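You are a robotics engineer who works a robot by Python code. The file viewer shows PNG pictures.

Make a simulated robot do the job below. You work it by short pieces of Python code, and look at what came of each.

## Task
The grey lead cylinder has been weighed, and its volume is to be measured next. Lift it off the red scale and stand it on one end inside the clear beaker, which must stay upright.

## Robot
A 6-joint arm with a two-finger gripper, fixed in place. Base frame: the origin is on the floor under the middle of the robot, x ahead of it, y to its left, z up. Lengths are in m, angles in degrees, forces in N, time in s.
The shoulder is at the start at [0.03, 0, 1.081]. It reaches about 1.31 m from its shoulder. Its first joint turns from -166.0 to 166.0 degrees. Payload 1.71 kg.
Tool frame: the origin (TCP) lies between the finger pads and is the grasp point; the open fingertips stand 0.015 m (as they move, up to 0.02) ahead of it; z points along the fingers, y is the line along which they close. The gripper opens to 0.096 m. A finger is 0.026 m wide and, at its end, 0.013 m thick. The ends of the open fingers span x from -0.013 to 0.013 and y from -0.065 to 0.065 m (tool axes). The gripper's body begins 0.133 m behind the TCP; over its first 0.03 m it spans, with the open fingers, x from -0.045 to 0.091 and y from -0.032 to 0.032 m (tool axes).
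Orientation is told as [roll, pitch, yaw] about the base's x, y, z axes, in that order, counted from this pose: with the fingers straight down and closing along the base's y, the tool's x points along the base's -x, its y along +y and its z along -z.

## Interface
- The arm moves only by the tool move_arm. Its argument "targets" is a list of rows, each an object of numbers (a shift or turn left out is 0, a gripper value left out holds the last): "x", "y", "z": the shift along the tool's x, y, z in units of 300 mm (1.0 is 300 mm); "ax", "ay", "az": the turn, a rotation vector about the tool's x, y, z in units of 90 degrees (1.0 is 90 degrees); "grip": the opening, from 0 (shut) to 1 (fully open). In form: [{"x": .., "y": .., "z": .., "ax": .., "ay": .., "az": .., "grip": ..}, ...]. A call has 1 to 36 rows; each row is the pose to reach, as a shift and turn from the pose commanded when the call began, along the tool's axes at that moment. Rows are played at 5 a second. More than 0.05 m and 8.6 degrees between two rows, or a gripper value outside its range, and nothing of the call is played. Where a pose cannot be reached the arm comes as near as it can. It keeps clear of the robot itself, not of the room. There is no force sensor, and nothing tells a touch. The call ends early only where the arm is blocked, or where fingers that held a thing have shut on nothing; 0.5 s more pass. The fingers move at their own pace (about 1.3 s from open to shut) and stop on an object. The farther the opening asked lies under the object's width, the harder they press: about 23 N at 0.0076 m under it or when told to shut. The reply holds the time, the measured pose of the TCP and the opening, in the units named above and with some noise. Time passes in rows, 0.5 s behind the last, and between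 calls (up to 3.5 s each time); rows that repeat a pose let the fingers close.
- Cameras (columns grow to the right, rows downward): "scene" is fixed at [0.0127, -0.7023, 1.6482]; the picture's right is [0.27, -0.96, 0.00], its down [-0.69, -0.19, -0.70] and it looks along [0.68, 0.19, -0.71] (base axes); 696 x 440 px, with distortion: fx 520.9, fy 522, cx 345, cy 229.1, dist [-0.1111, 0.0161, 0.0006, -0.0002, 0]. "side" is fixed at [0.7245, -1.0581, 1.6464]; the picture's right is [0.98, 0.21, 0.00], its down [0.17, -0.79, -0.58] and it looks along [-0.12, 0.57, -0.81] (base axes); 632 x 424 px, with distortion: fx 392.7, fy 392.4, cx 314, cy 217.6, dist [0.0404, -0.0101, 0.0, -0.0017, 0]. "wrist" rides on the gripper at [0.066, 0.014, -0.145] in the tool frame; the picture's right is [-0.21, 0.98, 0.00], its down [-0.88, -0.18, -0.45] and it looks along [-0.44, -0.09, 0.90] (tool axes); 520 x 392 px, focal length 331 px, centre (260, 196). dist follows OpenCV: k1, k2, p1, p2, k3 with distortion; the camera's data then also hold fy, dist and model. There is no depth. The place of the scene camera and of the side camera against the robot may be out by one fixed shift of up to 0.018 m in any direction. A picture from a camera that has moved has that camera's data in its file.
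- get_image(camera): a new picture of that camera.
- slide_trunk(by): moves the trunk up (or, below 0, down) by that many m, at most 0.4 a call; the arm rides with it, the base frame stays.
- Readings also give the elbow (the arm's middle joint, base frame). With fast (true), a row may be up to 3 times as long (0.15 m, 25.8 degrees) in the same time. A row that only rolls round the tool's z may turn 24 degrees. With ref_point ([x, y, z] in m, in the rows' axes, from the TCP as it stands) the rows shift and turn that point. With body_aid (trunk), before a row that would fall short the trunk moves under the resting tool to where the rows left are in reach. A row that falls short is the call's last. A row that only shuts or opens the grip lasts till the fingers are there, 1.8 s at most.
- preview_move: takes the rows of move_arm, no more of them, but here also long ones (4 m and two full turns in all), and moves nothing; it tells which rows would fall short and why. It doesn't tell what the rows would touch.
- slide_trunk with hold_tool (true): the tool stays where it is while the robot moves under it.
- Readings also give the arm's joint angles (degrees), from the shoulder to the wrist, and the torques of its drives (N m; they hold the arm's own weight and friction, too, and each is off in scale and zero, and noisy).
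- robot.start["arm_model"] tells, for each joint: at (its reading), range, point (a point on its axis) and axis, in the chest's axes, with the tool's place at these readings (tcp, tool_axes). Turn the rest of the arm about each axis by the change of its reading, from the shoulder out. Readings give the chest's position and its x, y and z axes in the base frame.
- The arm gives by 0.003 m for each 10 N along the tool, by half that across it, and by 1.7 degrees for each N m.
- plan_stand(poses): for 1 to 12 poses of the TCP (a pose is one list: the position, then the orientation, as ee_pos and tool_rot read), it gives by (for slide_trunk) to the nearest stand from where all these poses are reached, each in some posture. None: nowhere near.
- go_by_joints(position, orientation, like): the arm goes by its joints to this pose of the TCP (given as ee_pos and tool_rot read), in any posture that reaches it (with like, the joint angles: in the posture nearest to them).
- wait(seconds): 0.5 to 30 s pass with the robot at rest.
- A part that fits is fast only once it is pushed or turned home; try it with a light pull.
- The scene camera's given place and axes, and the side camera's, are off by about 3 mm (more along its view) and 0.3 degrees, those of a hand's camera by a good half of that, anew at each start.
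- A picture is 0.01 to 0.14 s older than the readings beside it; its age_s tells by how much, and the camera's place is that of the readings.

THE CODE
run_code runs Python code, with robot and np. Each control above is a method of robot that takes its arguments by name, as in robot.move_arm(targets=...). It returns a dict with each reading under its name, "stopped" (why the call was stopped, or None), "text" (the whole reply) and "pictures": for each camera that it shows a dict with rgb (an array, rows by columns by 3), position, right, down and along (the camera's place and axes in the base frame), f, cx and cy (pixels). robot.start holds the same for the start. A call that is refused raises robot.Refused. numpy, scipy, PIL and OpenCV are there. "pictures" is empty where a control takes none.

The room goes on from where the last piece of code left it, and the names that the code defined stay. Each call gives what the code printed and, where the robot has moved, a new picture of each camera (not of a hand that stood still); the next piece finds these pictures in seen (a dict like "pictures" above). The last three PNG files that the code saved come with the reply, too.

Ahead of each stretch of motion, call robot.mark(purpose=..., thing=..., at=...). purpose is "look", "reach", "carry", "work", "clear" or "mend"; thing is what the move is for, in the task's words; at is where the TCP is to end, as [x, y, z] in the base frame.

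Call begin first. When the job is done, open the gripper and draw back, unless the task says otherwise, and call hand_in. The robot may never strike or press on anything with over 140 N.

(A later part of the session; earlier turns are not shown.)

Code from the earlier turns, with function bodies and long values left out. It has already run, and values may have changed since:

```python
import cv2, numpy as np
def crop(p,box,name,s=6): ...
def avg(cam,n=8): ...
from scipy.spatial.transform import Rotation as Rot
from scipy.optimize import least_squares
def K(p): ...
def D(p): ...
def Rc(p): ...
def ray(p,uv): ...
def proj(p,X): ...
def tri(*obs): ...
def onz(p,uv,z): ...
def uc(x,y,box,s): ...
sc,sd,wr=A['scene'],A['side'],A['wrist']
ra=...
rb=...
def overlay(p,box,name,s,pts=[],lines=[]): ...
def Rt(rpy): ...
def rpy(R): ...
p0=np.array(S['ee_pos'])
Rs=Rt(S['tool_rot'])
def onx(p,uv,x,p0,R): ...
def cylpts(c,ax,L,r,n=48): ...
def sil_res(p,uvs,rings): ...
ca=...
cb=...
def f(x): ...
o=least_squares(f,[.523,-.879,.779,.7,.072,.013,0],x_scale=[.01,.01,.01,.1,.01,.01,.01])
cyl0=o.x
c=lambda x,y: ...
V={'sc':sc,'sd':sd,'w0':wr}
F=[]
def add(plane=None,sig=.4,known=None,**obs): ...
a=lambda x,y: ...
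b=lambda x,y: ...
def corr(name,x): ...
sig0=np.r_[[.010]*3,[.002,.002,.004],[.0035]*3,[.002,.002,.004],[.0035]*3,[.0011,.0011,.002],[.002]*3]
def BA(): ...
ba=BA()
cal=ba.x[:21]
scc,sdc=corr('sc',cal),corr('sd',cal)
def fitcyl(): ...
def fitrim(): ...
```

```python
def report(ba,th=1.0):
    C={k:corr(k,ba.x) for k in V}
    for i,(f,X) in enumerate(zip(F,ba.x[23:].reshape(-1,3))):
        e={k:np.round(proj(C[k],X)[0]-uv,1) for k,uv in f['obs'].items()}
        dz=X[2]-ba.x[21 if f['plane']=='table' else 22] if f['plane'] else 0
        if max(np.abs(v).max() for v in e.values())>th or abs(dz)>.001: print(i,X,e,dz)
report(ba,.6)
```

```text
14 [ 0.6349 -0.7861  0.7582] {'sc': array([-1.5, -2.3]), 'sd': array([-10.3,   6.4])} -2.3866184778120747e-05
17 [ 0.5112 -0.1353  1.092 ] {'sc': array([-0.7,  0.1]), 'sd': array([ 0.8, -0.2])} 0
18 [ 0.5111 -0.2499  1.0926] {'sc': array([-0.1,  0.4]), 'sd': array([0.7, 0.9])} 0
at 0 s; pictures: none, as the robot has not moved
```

```python
del F[14]
ba=BA();cal=ba.x[:21];scc,sdc=corr('sc',cal),corr('sd',cal);cy=fitcyl();rim=fitrim()
from scipy.spatial.transform import Slerp
cmd=[p0.copy(),Rt([0,0,0])]
def Rtool(yaw,tilt): return Rt([0,tilt,yaw])   # tilt>0: fingers point toward -a
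def rows_from(poses,base=None):
    p,R=base or cmd;out=[]
    for q,Q,g in poses:
        d=R.T@(q-p)/.3;w=Rot.from_matrix(R.T@Q).as_rotvec(degrees=True)/90
        r=dict(zip(('x','y','z','ax','ay','az'),map(float,np.r_[d,w])))
        if g is not None:r['grip']=float(np.clip(g/.096,0,1))
        out.append(r)
    return out
def ease(n):
    t=np.arange(1,n+1)/n;return .5-.5*np.cos(np.pi*t)
def bez(P,s):
    P=[np.array(p,float) for p in P]
    while len(P)>1:P=[a*(1-s)+b*s for a,b in zip(P,P[1:])]
    return P[0]
def slerp(Ra,Rb,s): return Ra@Rot.from_rotvec(Rot.from_matrix(Ra.T@Rb).as_rotvec()*s).as_matrix()
def sm(s,a,b):
    t=np.clip((s-a)/(b-a),0,1);return t*t*(3-2*t)
def steps(poses):
    P=[(cmd[0],cmd[1],None)]+list(poses)
    return max(np.linalg.norm(a[0]-b[0]) for a,b in zip(P,P[1:])),max(np.degrees(Rot.from_matrix(a[1].T@b[1]).magnitude()) for a,b in zip(P,P[1:]))
def play(poses,**k):
    global last
    last=robot.move_arm(targets=rows_from(poses),**k)
    cmd[0],cmd[1]=poses[-1][0].copy(),poses[-1][1].copy()
    print(last['text']);print('cmd',cmd[0],rpy(cmd[1]),'stopped',last['stopped']);return last
yaw=41.2;av=np.array([np.cos(np.radians(yaw)),np.sin(np.radians(yaw)),0]);Z=np.array([0,0,1.])
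Rg=Rtool(yaw,45);print(Rg)
pg=cy[:3]+av*.010+Z*.012
ph=pg+Z*.06+av*.03
path=[(bez([cmd[0],ph+Z*.12+av*.05,ph],s),slerp(cmd[1],Rg,s),.096+(.06-.096)*sm(s,.1,.8)) for s in ease(30)]
print(steps(path))
print(robot.preview_move(targets=rows_from(path))['text'])
pp=np.r_[rim[:2],.806]-av*.12
key=[(ph,Rg,None),(pg,Rg,None),(pg+Z*.06,Rg,None),((pg+pp)/2+Z*.1,Rtool(yaw,0),None),(pp+Z*.04,Rtool(yaw,-45),None),(pp,Rtool(yaw,-45),None),(pp+Z*.03,Rtool(yaw,0),None),(pp+Z*.15,Rtool(yaw,0),None),(np.r_[rim[:2],.95],Rtool(yaw,0),None),(np.r_[rim[:2],.83],Rtool(yaw,0),None)]
print(robot.preview_move(targets=rows_from(key)))
```

```text
shift [0.0073 0.0014 0.0086] planes [0.7598 0.7761] +- [0.0033 0.0031] rms 0.3219830977158965 max 0.989480639902709
[ 0.7  0.1  0.9  0.  -0.1 -0.6 -0.3 -0.3  0.7  0.2  0.1  0.3  0.1 -0.7
 -0.4  0.1 -0.1  0.6 -0.5 -0.2  0. ]
cyl [ 0.5326 -0.8789  0.7888  0.7118  0.0754  0.0142] 40.78490256964697
rim [ 0.8664 -0.4939  0.8538  0.0347]
[[-0.532  -0.6587 -0.532 ]
 [-0.4658  0.7524 -0.4658]
 [ 0.7071  0.     -0.7071]]
(np.float64(0.04509044595311373), np.float64(3.150426370823167))
every row is in reach
{'stopped': None, 'text': 'every row is in reach', 'every row is in reach': '', 'pictures': {}}
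at 0 s; pictures: scene, wrist, side
```

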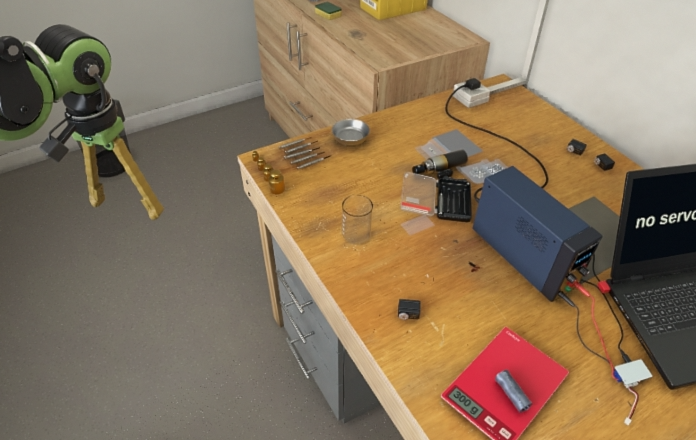

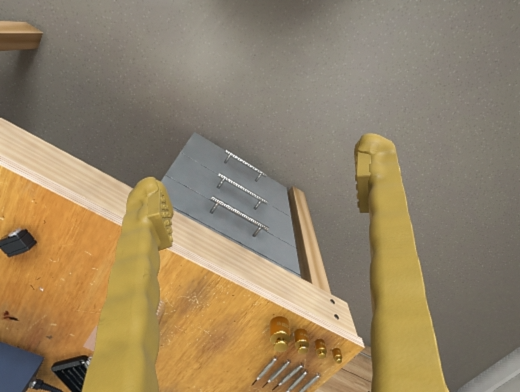

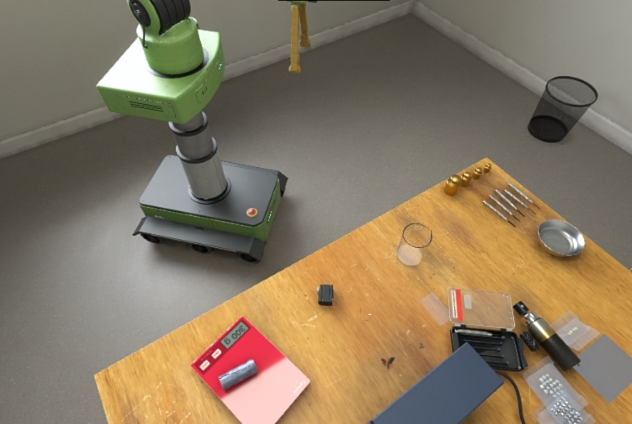

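```python
robot.mark(purpose='reach',thing='grey lead cylinder',at=[float(v) for v in pg])
play(path)
B={c:avg(c,4) for c in('scene','side','wrist')};rB=last
crop(B['wrist'],(0,0,520,392),'a.png',2)
```

```text
time: 7.2
ee_pos: [0.5615, -0.8532, 0.862]
tool_rot: [0.2, 44.7, 41.5]
gripper_width: 0.0604
joint angles: [48.6, 69.5, 0.0, 116.3, -44.1, 89.7, -89.6]
joint torques: [1.33, -65.46, -0.73, -12.6, -0.62, -0.15, -0.15]
elbow: [0.3378, -0.3486, 1.2573]
joints allow a turn about the tool's z of: [260.0, -80.0]
trunk travel left (down, up): [-0.248, 0.142]
chest position: [0.0167, 0.0002, 1.0803]
chest axes: [[0.9999, 0.0001, -0.0156], [-0.0001, 1.0, 0.0001], [0.0156, -0.0001, 0.9999]]
cmd [ 0.5627 -0.8526  0.8608] [-0.  45.  41.2] stopped None
at 7 s; pictures: scene, wrist, side, a.png
```

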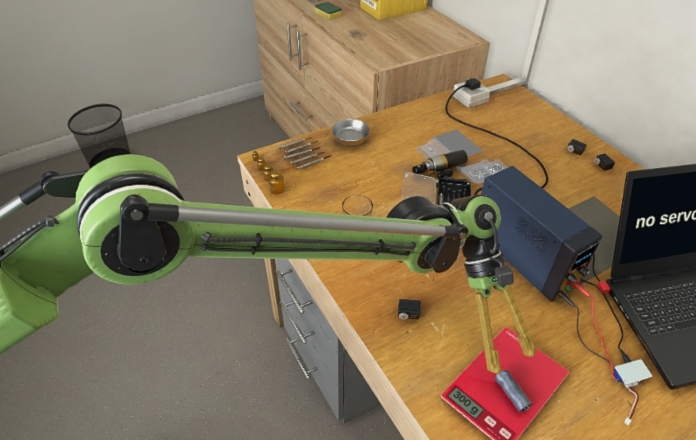

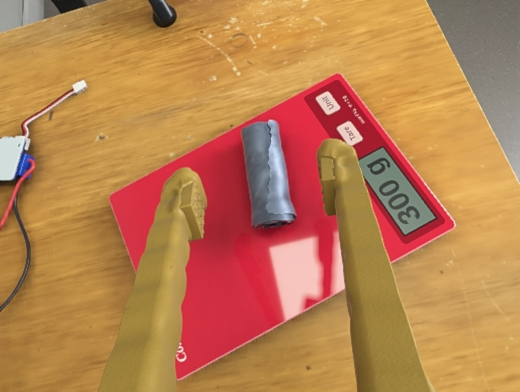

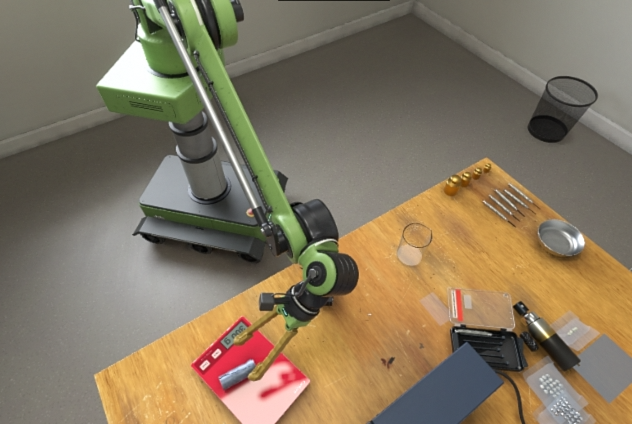

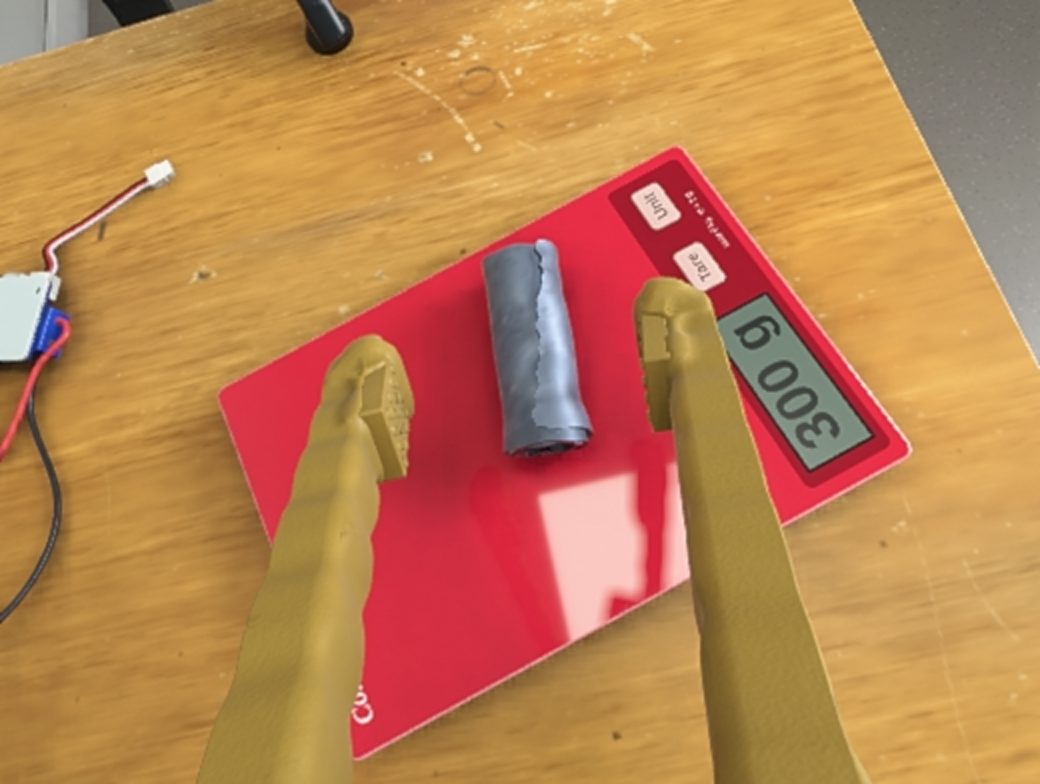

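```python
for i in range(4):
    q=robot.get_image(camera='wrist')['pictures']['wrist'];print(q['position'],q['along'],q['right'])
print(last['pictures'].keys())
w1=B['wrist']
crop(w1,(225,105,325,245),'a.png',7)
crop(w1,(295,60,475,260),'b.png',5)
crop(B['scene'],(450,250,570,420),'c.png',6)
```

```text
[ 0.5941 -0.8066  1.0113] [-0.1851 -0.2808 -0.9417] [-0.5358  0.8322 -0.1428]
[ 0.5941 -0.8066  1.0113] [-0.1851 -0.2808 -0.9417] [-0.5358  0.8322 -0.1428]
[ 0.5941 -0.8066  1.0113] [-0.1851 -0.2808 -0.9417] [-0.5358  0.8322 -0.1428]
[ 0.5941 -0.8066  1.0113] [-0.1851 -0.2808 -0.9417] [-0.5358  0.8322 -0.1428]
dict_keys([])
at 7 s; pictures: a.png, b.png, c.png
```

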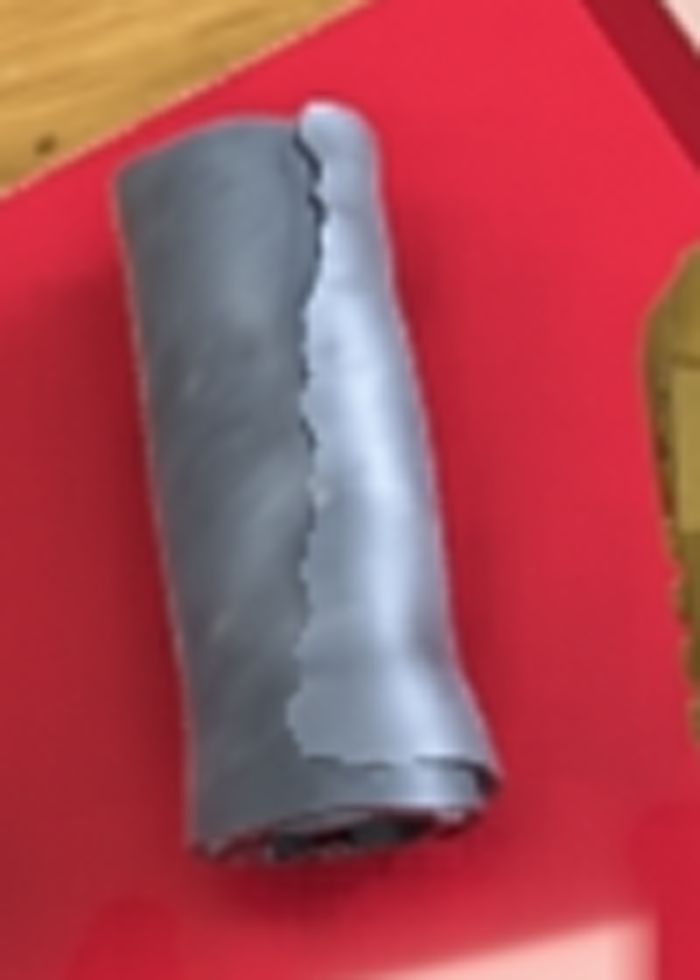

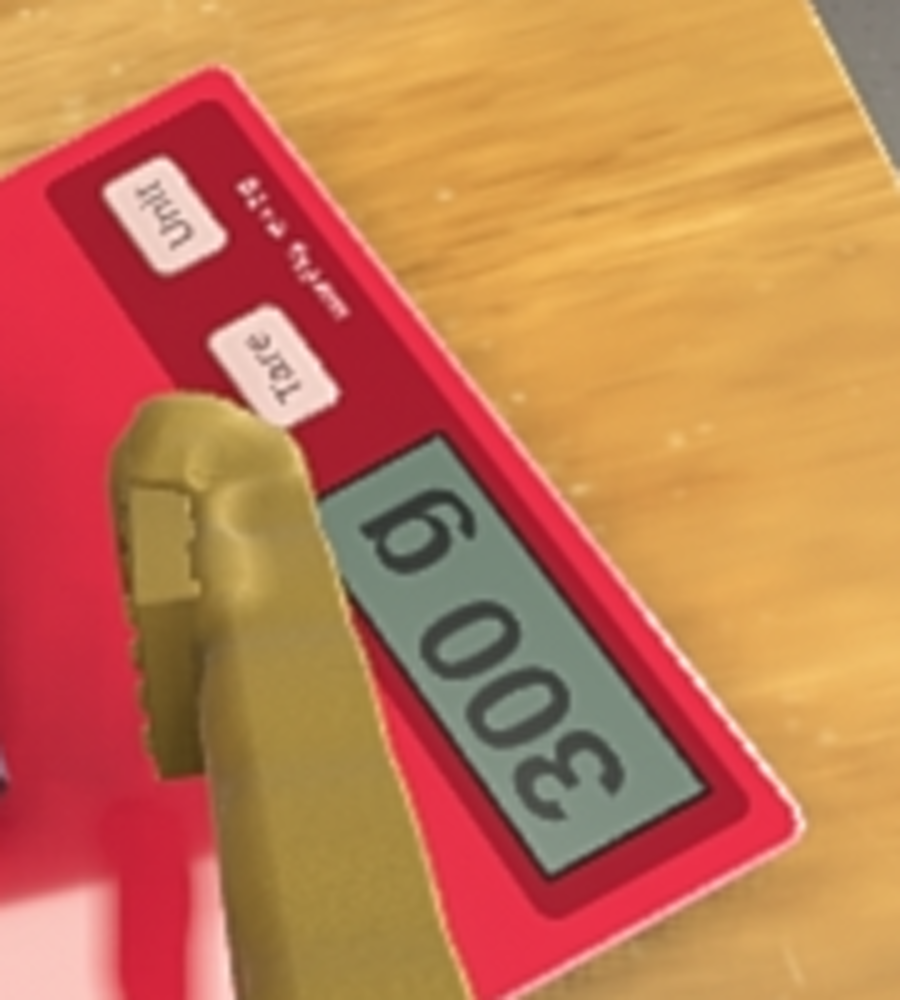

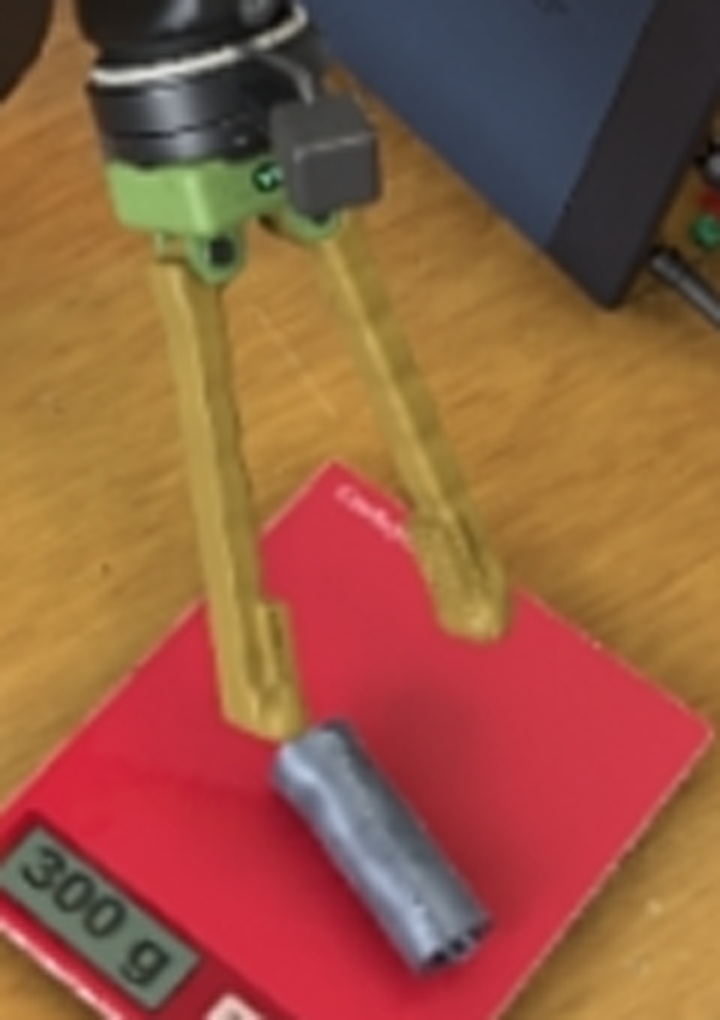

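```python
V['w1']=w1
c=lambda x,y:uc(x,y,(295,60),5)
F[8]['obs']['w1']=c(551,877);F[9]['obs']['w1']=c(707,789);F[10]['obs']['w1']=c(440,434)
F[12]['obs']['w1']=c(274,368);F[13]['obs']['w1']=c(165,215)
a=lambda x,y:uc(x,y,(430,315),6); b=lambda x,y:uc(x,y,(180,305),6); d=lambda x,y:uc(x,y,(0,0),2)
add('scale',sig=.7,sc=a(455,68),sd=b(781,455),w1=d(356,759))
add('scale',sig=.7,sc=a(833,342),w1=d(218,393))
add('table',sc=a(226,179),w1=d(616,736))
add('table',sc=a(668,639),w1=uc(45,146,(225,105),7))
add('table',sig=.8,sc=a(774,516),w1=d(345,311))
ba=BA();report(ba,.8);cal=ba.x[:21];scc,sdc,w1c=corr('sc',cal),corr('sd',cal),corr('w1',cal)
e=lambda x,y:uc(x,y,(225,105),7)
cw=[e(*q) for q in [(115,185),(170,143),(240,120),(370,130),(393,290),(425,430),(445,580),(490,790),(400,845),(300,862),(195,850),(185,690),(160,510),(135,330)]]
def f(x):
    rg=cylpts(x[:3],[np.cos(x[3]),np.sin(x[3]),0],x[4],x[5])
    return np.r_[sil_res(scc,ca,rg),sil_res(sdc,cb,rg),sil_res(w1c,cw,rg)]
o=least_squares(f,cy,x_scale=[.01,.01,.01,.1,.01,.01]);print('cyl',o.x,np.degrees(o.x[3]),np.round(o.fun,1));cy=o.x
rim=fitrim()
p1=np.array(rB['ee_pos']);R1=Rt(rB['tool_rot'])
L=cylpts(cy[:3],[np.cos(cy[3]),np.sin(cy[3]),0],cy[4],cy[5])
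for s in(1,-1):
    L.append(np.array([[-.013,s*.0325,.018],[.013,s*.0325,.018],[.013,s*.03,0],[-.013,s*.03,0],[-.013,s*.0325,.018]])@R1.T+p1)
overlay(w1c,(140,100,380,260),'a.png',5,[p1],L)
overlay(scc|{'rgb':B['scene']['rgb']},(470,320,560,420),'b.png',9,[p1],L)
overlay(sdc|{'rgb':B['side']['rgb']},(200,310,290,400),'c.png',10,[p1],L)
print(R1.T@(w1['position']-p1),Rs.T@(wr['position']-p0))
```

```text
shift [0.0085 0.0028 0.0077] planes [0.7593 0.7764] +- [0.0019 0.0018] rms 0.3501080622990798 max 1.0375706670896379
[ 0.9  0.3  0.8  0.  -0.3 -0.5 -0.2 -0.4  1.   0.1  0.1  0.4  0.1 -0.5
 -0.5  0.2 -0.5  0.5 -0.7 -0.4  0.1]
cyl [ 0.5332 -0.8777  0.7888  0.7054  0.0729  0.0142] 40.417316735391765 [-0.2  1.3  0.7  0.5 -0.  -0.2  0.2  0.  -0.1  0.7  0.9  0.1 -0.7 -0.3
 -0.2  0.5  0.8  0.2  0.1  0.4  0.1  0.5  0.8  0.8  0.2  0.3 -0.   0.3
  0.2  0.3  0.4  0.5 -1.3 -1.1  1.1 -0.9  0.2 -0.6  0.6 -1.  -0.7  1.
 -0.5 -0.3 -0.1]
rim [ 0.8666 -0.493   0.8535  0.0347]
[ 0.0657  0.0138 -0.145 ] [ 0.066   0.0124 -0.144 ]
at 7 s; pictures: a.png, b.png, c.png
```

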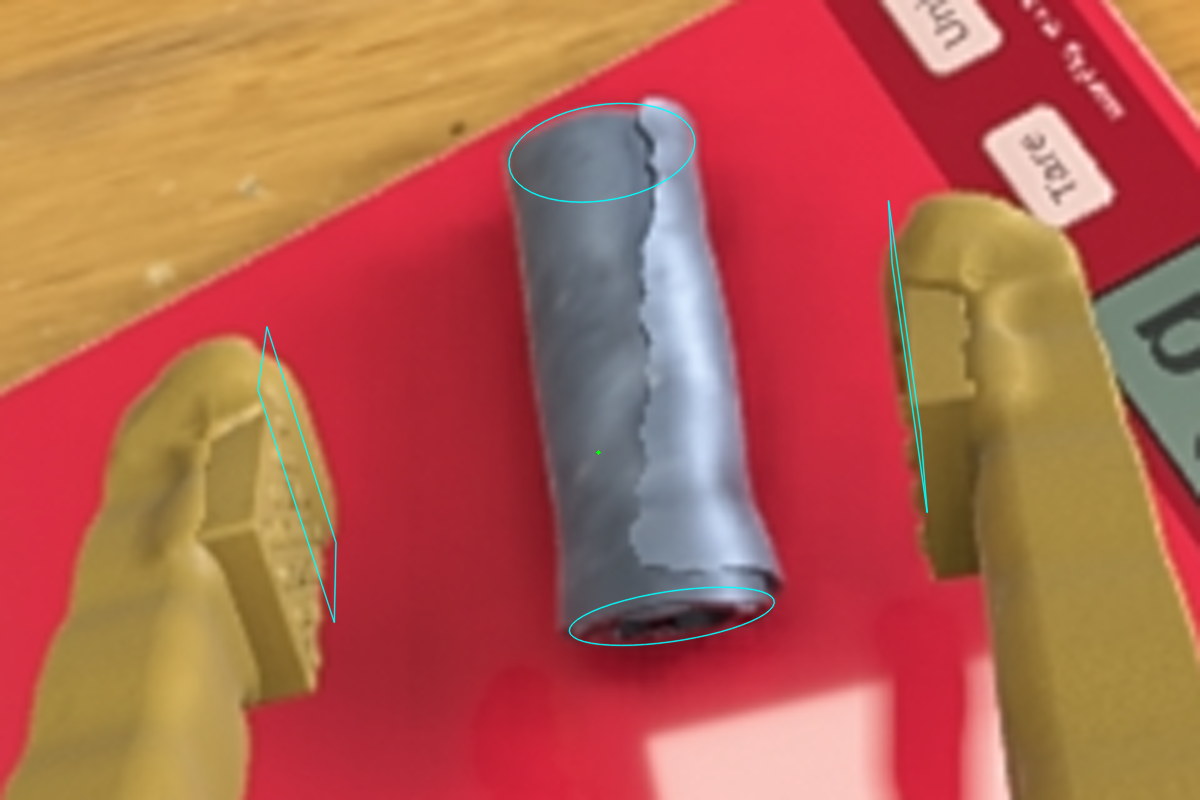

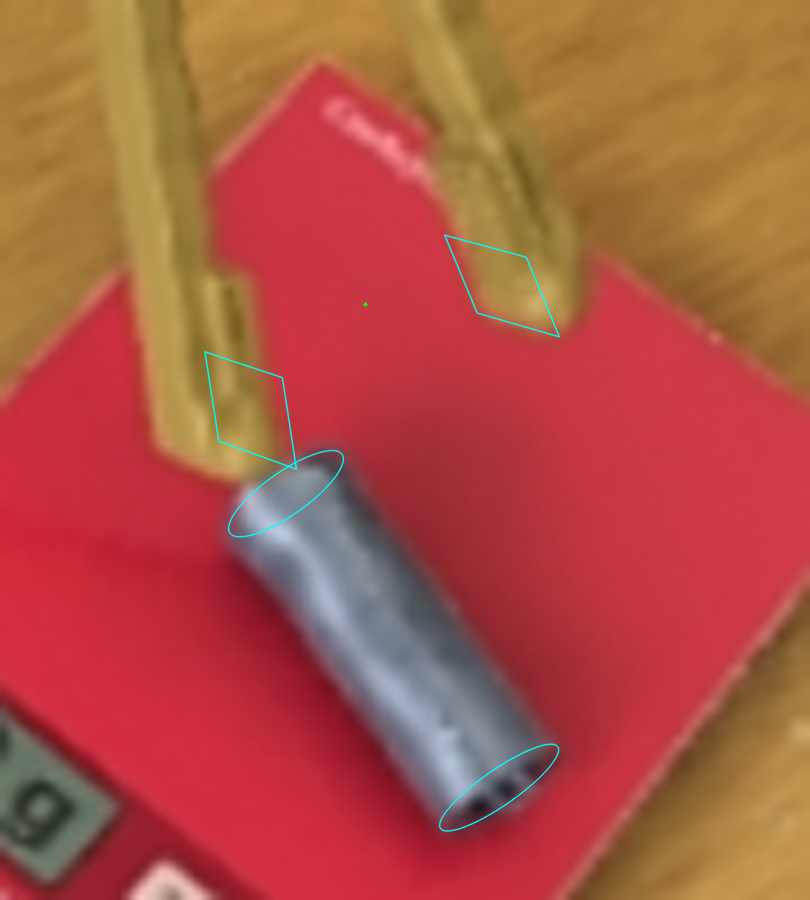

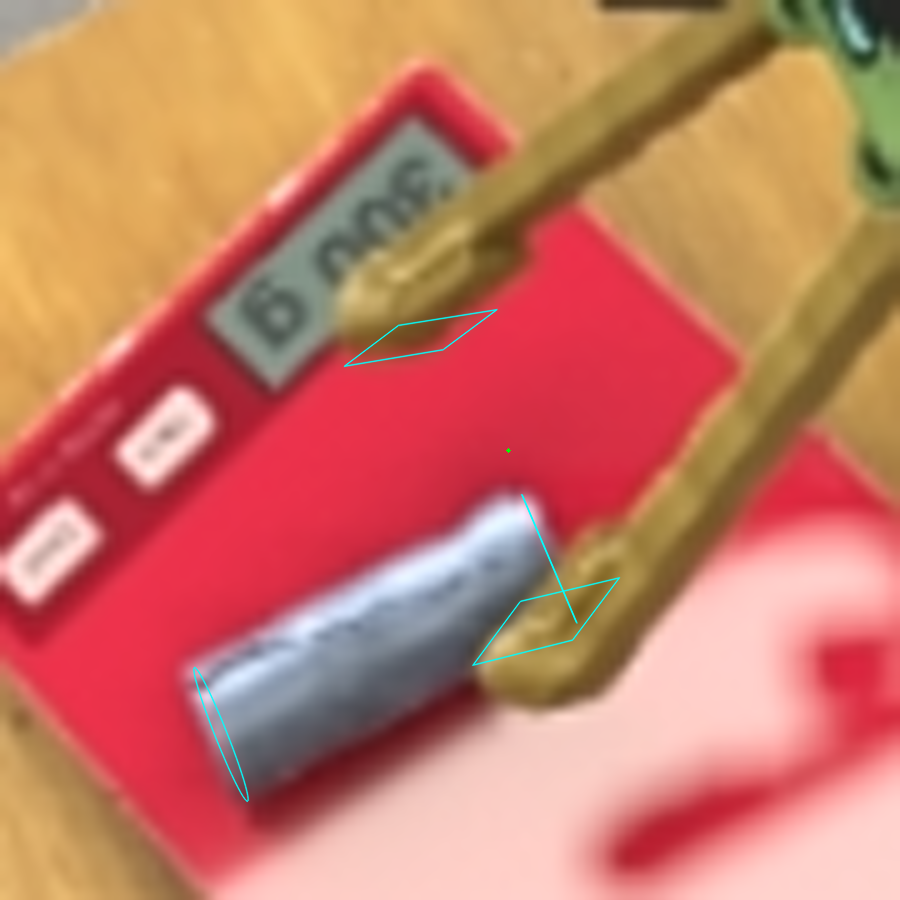

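```python
yaw=40.2;av=np.array([np.cos(np.radians(yaw)),np.sin(np.radians(yaw)),0])
Rg=Rtool(yaw,45)
pg=cy[:3]+av*.0115;pg[2]=.7985
path=[(bez([cmd[0],pg+Z*.025+av*.006,pg],s),slerp(cmd[1],Rg,s),.06+(.046-.06)*sm(s,0,.8)) for s in ease(8)]
robot.mark(purpose='reach',thing='grey lead cylinder',at=[float(v) for v in pg])
play(path)
C={c:avg(c,4) for c in('scene','side','wrist')};rC=last
crop(C['wrist'],(0,0,520,392),'a.png',2)
crop(C['scene'],(440,330,560,440),'b.png',8)
crop(C['side'],(195,310,305,410),'c.png',8)
```

```text
time: 9.2
ee_pos: [0.54, -0.8702, 0.7982]
tool_rot: [0.0, 45.1, 40.5]
gripper_width: 0.046
joint angles: [50.1, 74.6, 0.0, 119.4, -44.4, 89.2, -90.0]
joint torques: [0.85, -65.62, -0.08, -12.78, -0.68, 0.01, -0.1]
elbow: [0.3376, -0.3693, 1.2146]
joints allow a turn about the tool's z of: [260.0, -80.0]
trunk travel left (down, up): [-0.248, 0.142]
chest position: [0.0168, 0.0001, 1.0803]
chest axes: [[0.9999, 0.0001, -0.0158], [-0.0001, 1.0, 0.0001], [0.0158, -0.0001, 0.9999]]
cmd [ 0.542  -0.8703  0.7985] [ 0.  45.  40.2] stopped None
at 9 s; pictures: scene, wrist, side, a.png, b.png, c.png
```

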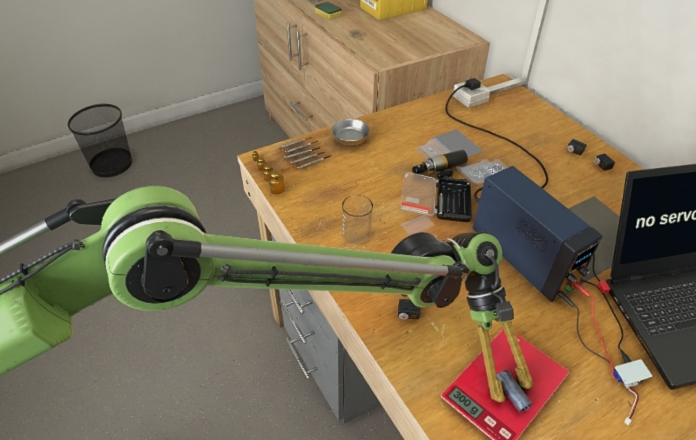

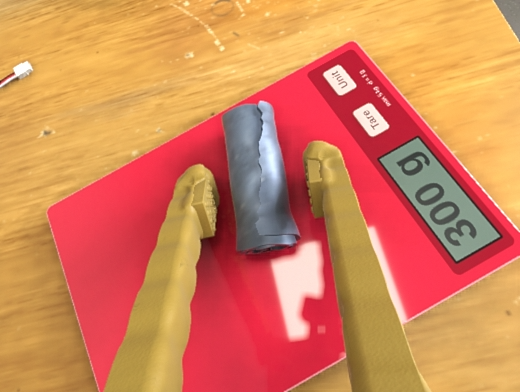

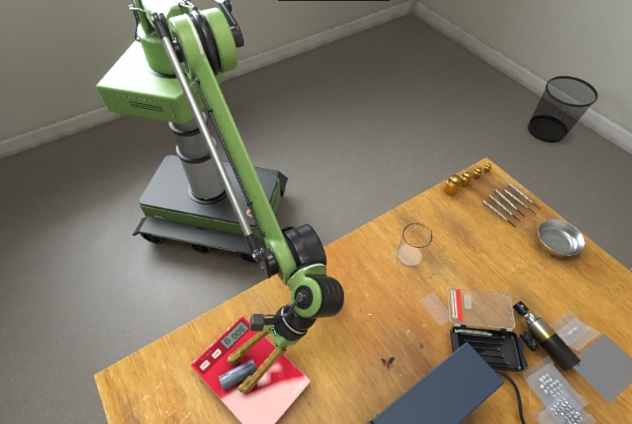

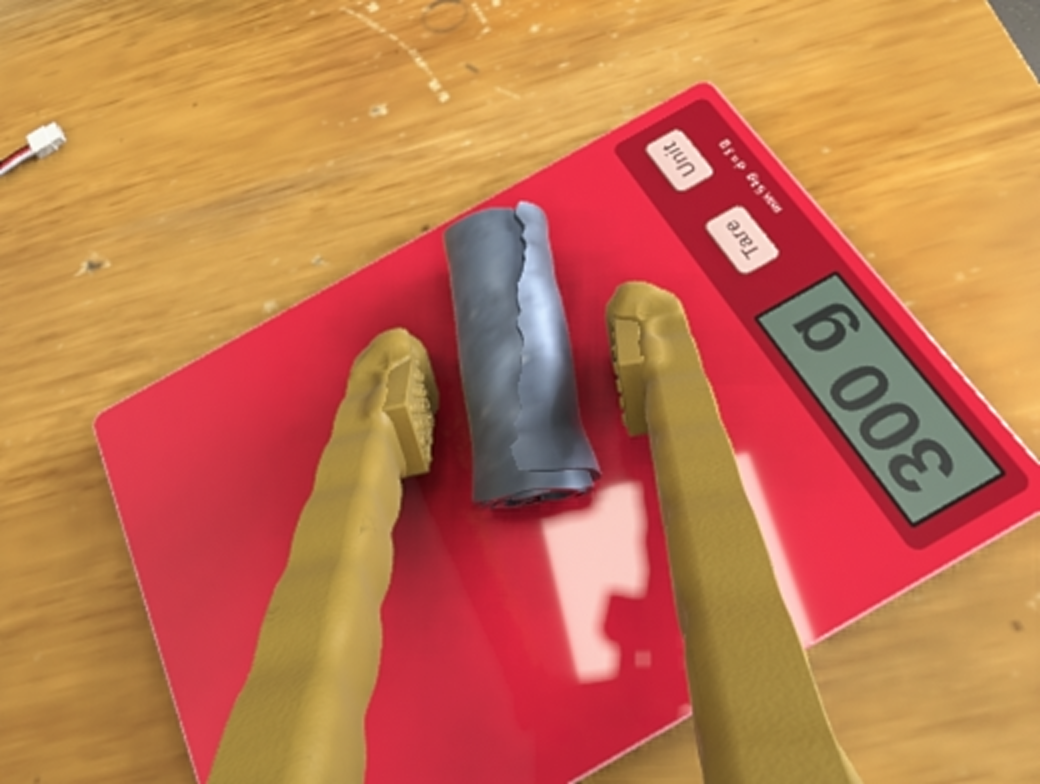

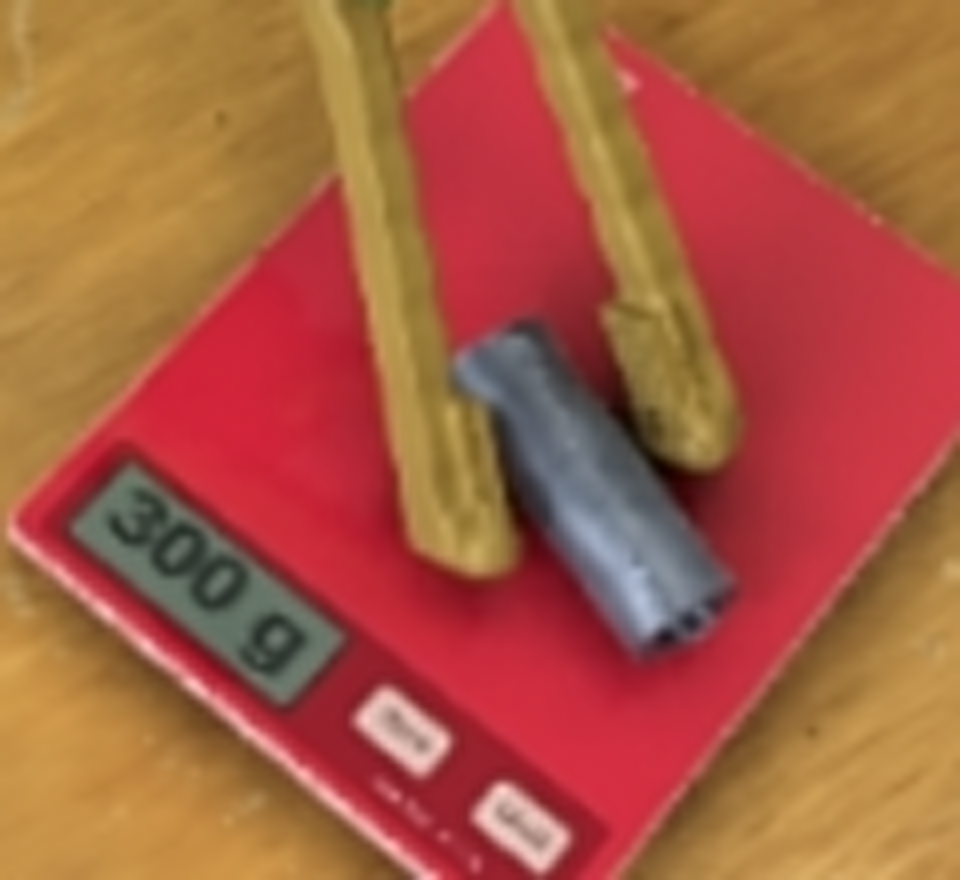

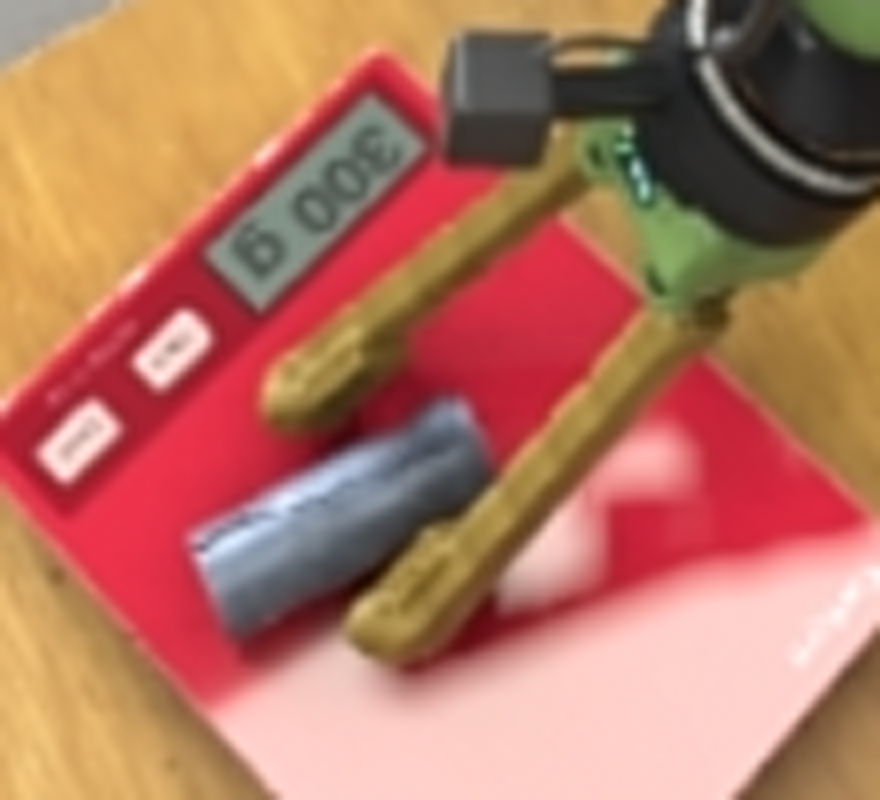

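```python
w2=C['wrist'];V['w2']=w2
d=lambda x,y:uc(x,y,(0,0),2)
F[8]['obs']['w2']=d(914,525);F[9]['obs']['w2']=d(1003,474);F[10]['obs']['w2']=d(837,273);F[11]['obs']['w2']=d(757,319)
F[12]['obs']['w2']=d(742,239.5);F[13]['obs']['w2']=d(679,160)
F[19]['obs']['w2']=d(93,421);F[20]['obs']['w2']=d(1017,625);F[21]['obs']['w2']=d(425,228);F[22]['obs']['w2']=d(270,307)
add('table',w1=d(203,274),w2=d(96,264));add('table',w1=d(425,157),w2=d(378,110));add('table',w1=d(476,148),w2=d(444,96))
ba=BA();report(ba,.8);cal=ba.x[:21]
p2=np.array(rC['ee_pos']);R2=Rt(rC['tool_rot'])
print(R2.T@(w2['position']-p2))
print(Rc(w2)@R2,Rc(w1)@R1,Rc(wr)@Rs)
print(Rc(w2)@cmd[1], cmd[1].T@(w2['position']-cmd[0]))
```

```text
shift [0.0079 0.0029 0.0074] planes [0.7602 0.7754] +- [0.0018 0.0017] rms 30.534709400266348 max 327.57449779013086
[ 0.8  0.3  0.7 -0.1 -0.1 -0.7 -0.5 -0.6  0.9  0.3  0.2  0.2  0.1 -0.6
 -0.2 -0.4 -1.1  0.5  0.2 -1.1 -1. ]
20 [ 0.528  -0.7433  0.7606] {'sc': array([-29.1,  38.8]), 'w1': array([131. , -95.4]), 'w2': array([-2.8,  1.6])} 0.00038418206082235784
23 [ 0.5692 -1.0398  0.7601] {'w1': array([1.2, 0.5]), 'w2': array([-0.7, -0.4])} -9.43711710739148e-05
[ 0.0657  0.0131 -0.1448]
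[[-0.2059  0.9786 -0.001 ]
 [-0.8764 -0.1848 -0.4447]
 [-0.4353 -0.0906  0.8957]] [[-0.2072  0.9783 -0.0007]
 [-0.878  -0.1863 -0.4411]
 [-0.4316 -0.0908  0.8974]] [[-0.2058  0.9786 -0.0008]
 [-0.8764 -0.1848 -0.4448]
 [-0.4354 -0.0908  0.8957]]
[[-0.2023  0.9794  0.003 ]
 [-0.8779 -0.18   -0.4439]
 [-0.4341 -0.0924  0.8961]] [ 0.0663  0.0148 -0.1436]
at 9 s; pictures: none, as the robot has not moved
```

```python
del F[20]['obs']['w2'];add('table',w1=d(883,544),w2=d(1017,625))
ba=BA();report(ba,.8);cal=ba.x[:21]
print('tcp above scale',cmd[0][2]-ba.x[22])
if 0.021<cmd[0][2]-ba.x[22]<0.0245:
    play([(cmd[0],cmd[1],0.0)])
    Dd={c:avg(c,4) for c in('scene','side','wrist')};rD=last
    crop(Dd['wrist'],(160,80,380,280),'a.png',5)
```

```text
shift [0.0074 0.0022 0.0086] planes [0.7582 0.7757] +- [0.0017 0.0016] rms 0.4997915032740804 max 2.1885890003485997
[ 0.7  0.2  0.9 -0.1 -0.2 -0.5 -0.3 -0.6  0.7  0.2  0.2  0.1  0.3 -0.9
 -0.8 -0.3 -1.9  0.6  0.5 -0.7 -0.3]
23 [ 0.5688 -1.0425  0.7582] {'w1': array([0.9, 0.4]), 'w2': array([-0.6, -0.3])} -8.215765352925786e-05
tcp above scale 0.022823495860626486
time: 10.1
ee_pos: [0.5401, -0.8705, 0.7987]
tool_rot: [0.0, 45.2, 40.1]
gripper_width: 0.0286
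joint angles: [50.1, 74.9, 0.0, 119.1, -44.6, 89.5, -89.7]
joint torques: [1.19, -65.27, -0.66, -11.94, -0.52, -0.06, -0.11]
elbow: [0.3386, -0.3707, 1.2105]
joints allow a turn about the tool's z of: [260.0, -80.0]
trunk travel left (down, up): [-0.248, 0.142]
chest position: [0.0168, 0.0002, 1.0803]
chest axes: [[0.9999, 0.0001, -0.0157], [-0.0001, 1.0, 0.0001], [0.0157, -0.0001, 0.9999]]
cmd [ 0.542  -0.8703  0.7985] [ 0.  45.  40.2] stopped None
at 10 s; pictures: scene, wrist, side, a.png
```

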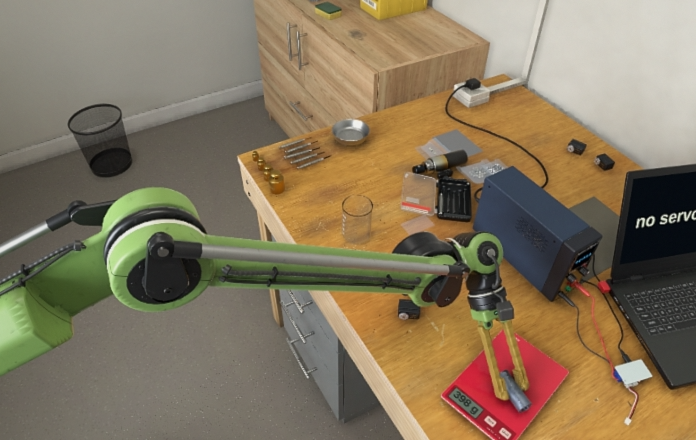

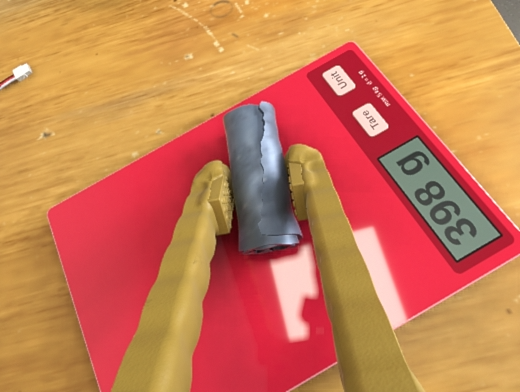

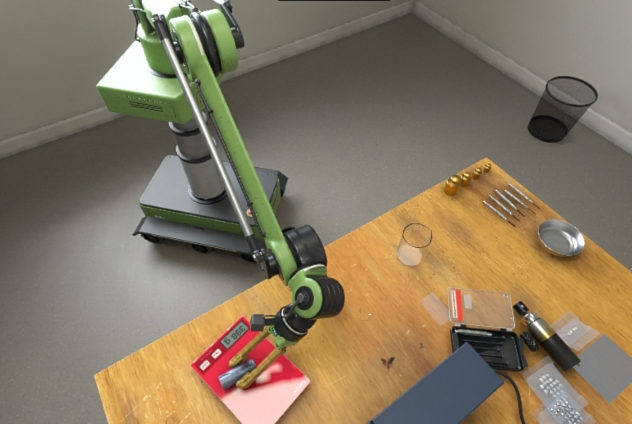

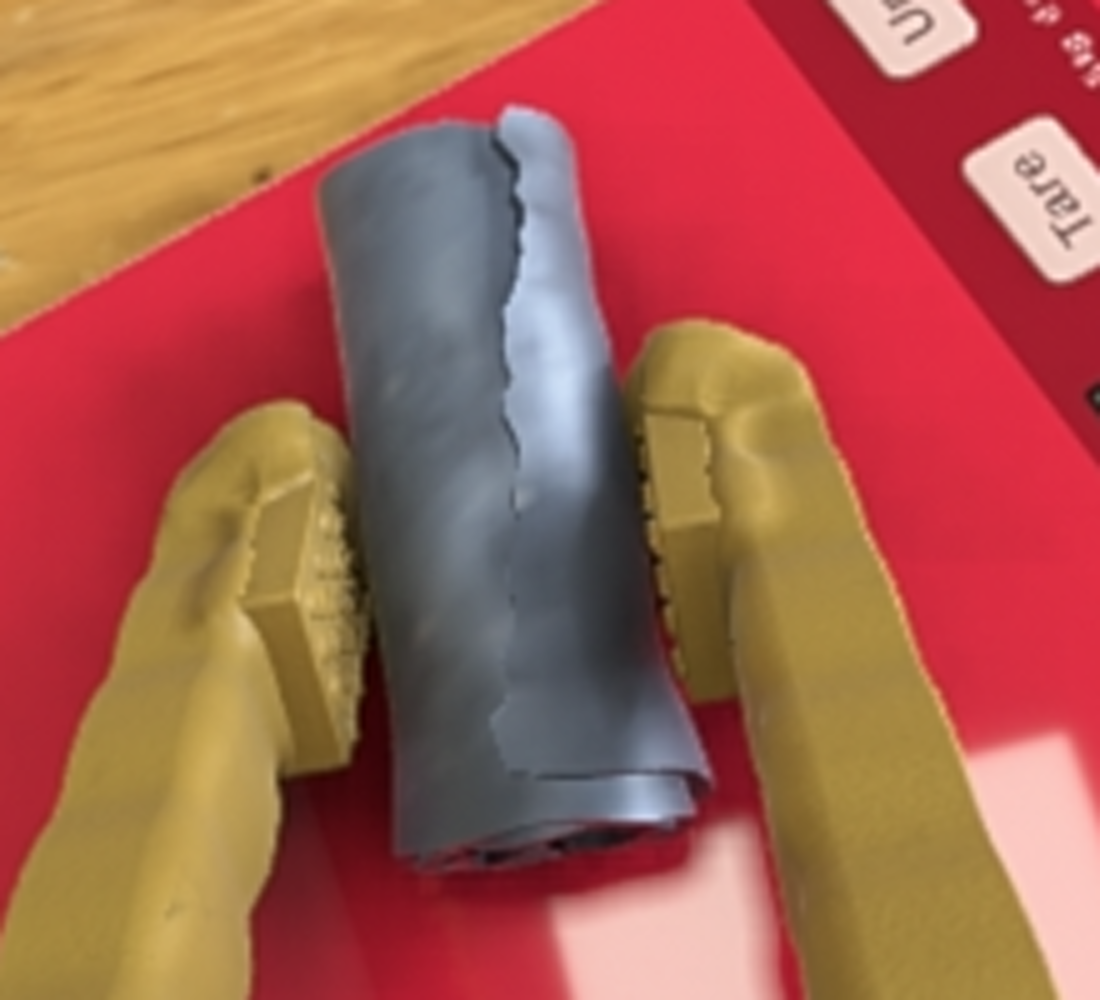

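```python
scc,sdc=corr('sc',cal),corr('sd',cal);rim=fitrim()
pp=np.r_[rim[:2],.806]-av*.115
robot.mark(purpose='carry',thing='grey lead cylinder',at=[float(v) for v in pp])
pl=cmd[0]+Z*.04+av*.004
play([(bez([cmd[0],cmd[0]+Z*.025,pl],s),cmd[1],None) for s in ease(5)])
E={c:avg(c,4) for c in('scene','side','wrist')};rE=last
crop(E['wrist'],(160,80,380,280),'a.png',5)
print(pp)
```

```text
rim [ 0.8673 -0.4937  0.8529  0.0348]
time: 11.5
ee_pos: [0.5446, -0.8677, 0.8395]
tool_rot: [0.1, 45.1, 40.2]
gripper_width: 0.0286
joint angles: [49.9, 71.8, 0.0, 117.0, -44.5, 89.7, -89.6]
joint torques: [1.53, -67.18, -0.36, -13.35, -1.28, -0.07, -0.01]
elbow: [0.3328, -0.3631, 1.2381]
joints allow a turn about the tool's z of: [260.0, -80.0]
trunk travel left (down, up): [-0.248, 0.142]
chest position: [0.0169, 0.0002, 1.0803]
chest axes: [[0.9999, 0.0001, -0.0158], [-0.0001, 1.0, 0.0001], [0.0158, -0.0001, 0.9999]]
cmd [ 0.5451 -0.8677  0.8385] [ 0.  45.  40.2] stopped None
[ 0.7795 -0.5679  0.806 ]
at 11 s; pictures: scene, wrist, side, a.png
```

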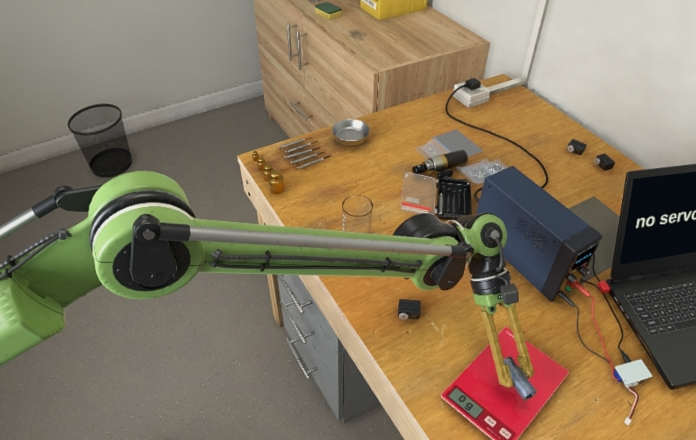

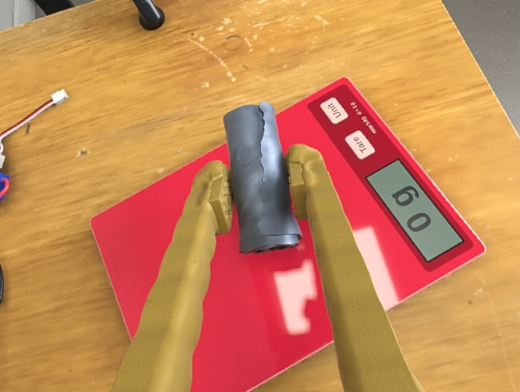

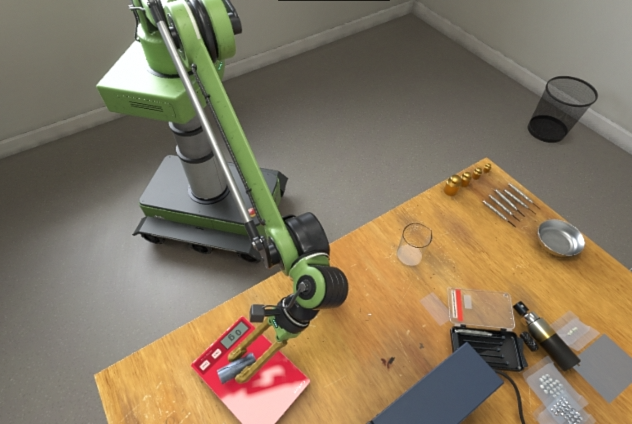

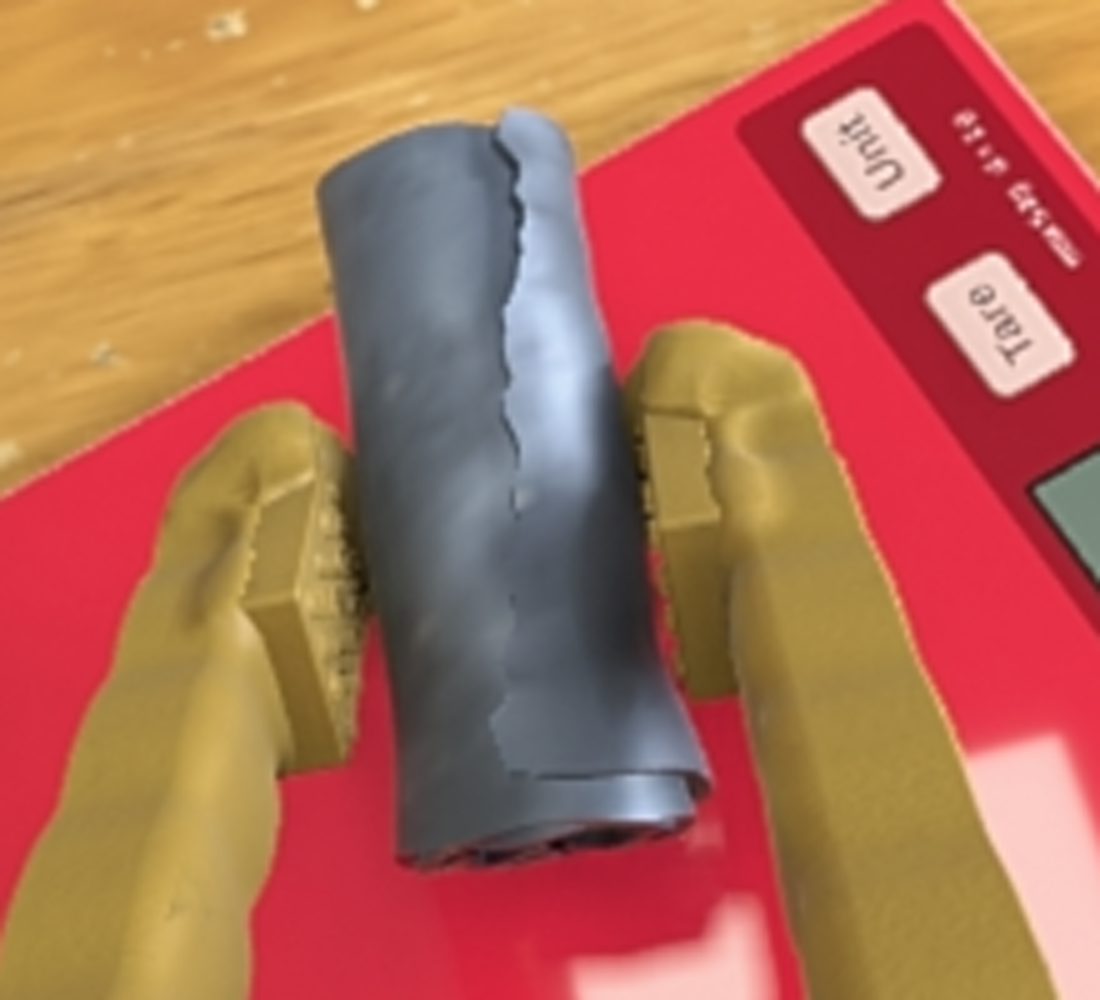

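```python
Rp=Rtool(yaw,-45)
pph=pp+Z*.022
path=[(bez([cmd[0],cmd[0]+Z*.06+av*.04,pph+Z*.10-av*.03,pph],s),slerp(cmd[1],Rp,s),None) for s in ease(22)]
print(steps(path));print(np.array([q[0] for q in path]))
t=robot.preview_move(targets=rows_from(path))['text'];print(t)
if t=='every row is in reach':
    play(path)
    G={c:avg(c,4) for c in('scene','side','wrist')};rG=last
    crop(G['wrist'],(0,0,520,392),'a.png',2)
    crop(G['scene'],(320,180,440,300),'b.png',8)
    crop(G['side'],(330,200,440,300),'c.png',8)
```

```text
(np.float64(0.0369105061586038), np.float64(6.404167722297832))
[[ 0.5456 -0.8673  0.8394]
 [ 0.5471 -0.8659  0.8421]
 [ 0.5501 -0.8629  0.8464]
 [ 0.555  -0.8575  0.8522]
 [ 0.5624 -0.8489  0.8589]
 [ 0.5727 -0.8363  0.8663]
 [ 0.5862 -0.8194  0.8738]
 [ 0.6027 -0.798   0.8808]
 [ 0.6219 -0.7729  0.8868]
 [ 0.643  -0.7449  0.8911]
 [ 0.6651 -0.7154  0.8932]
 [ 0.6871 -0.686   0.893 ]
 [ 0.7079 -0.6583  0.8902]
 [ 0.7266 -0.6336  0.885 ]
 [ 0.7424 -0.6129  0.8776]
 [ 0.7551 -0.5966  0.8687]
 [ 0.7646 -0.5847  0.859 ]
 [ 0.7712 -0.5767  0.8494]
 [ 0.7754 -0.5719  0.8408]
 [ 0.7779 -0.5694  0.8339]
 [ 0.7791 -0.5682  0.8295]
 [ 0.7795 -0.5679  0.828 ]]
every row is in reach
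time: 16.3
ee_pos: [0.7782, -0.5673, 0.8272]
tool_rot: [-0.1, -45.0, 40.2]
gripper_width: 0.0286
joint angles: [48.9, 63.4, 0.0, 128.7, 45.7, 88.8, -89.8]
joint torques: [1.41, -62.16, -0.5, -12.27, 1.34, -0.19, -0.02]
elbow: [0.321, -0.3349, 1.306]
joints allow a turn about the tool's z of: [260.0, -80.0]
trunk travel left (down, up): [-0.248, 0.142]
chest position: [0.017, 0.0001, 1.0803]
chest axes: [[0.9999, 0.0, -0.016], [0.0, 1.0, 0.0002], [0.016, -0.0002, 0.9999]]
cmd [ 0.7795 -0.5679  0.828 ] [  0.  -45.   40.2] stopped None
at 16 s; pictures: scene, wrist, side, a.png, b.png, c.png
```

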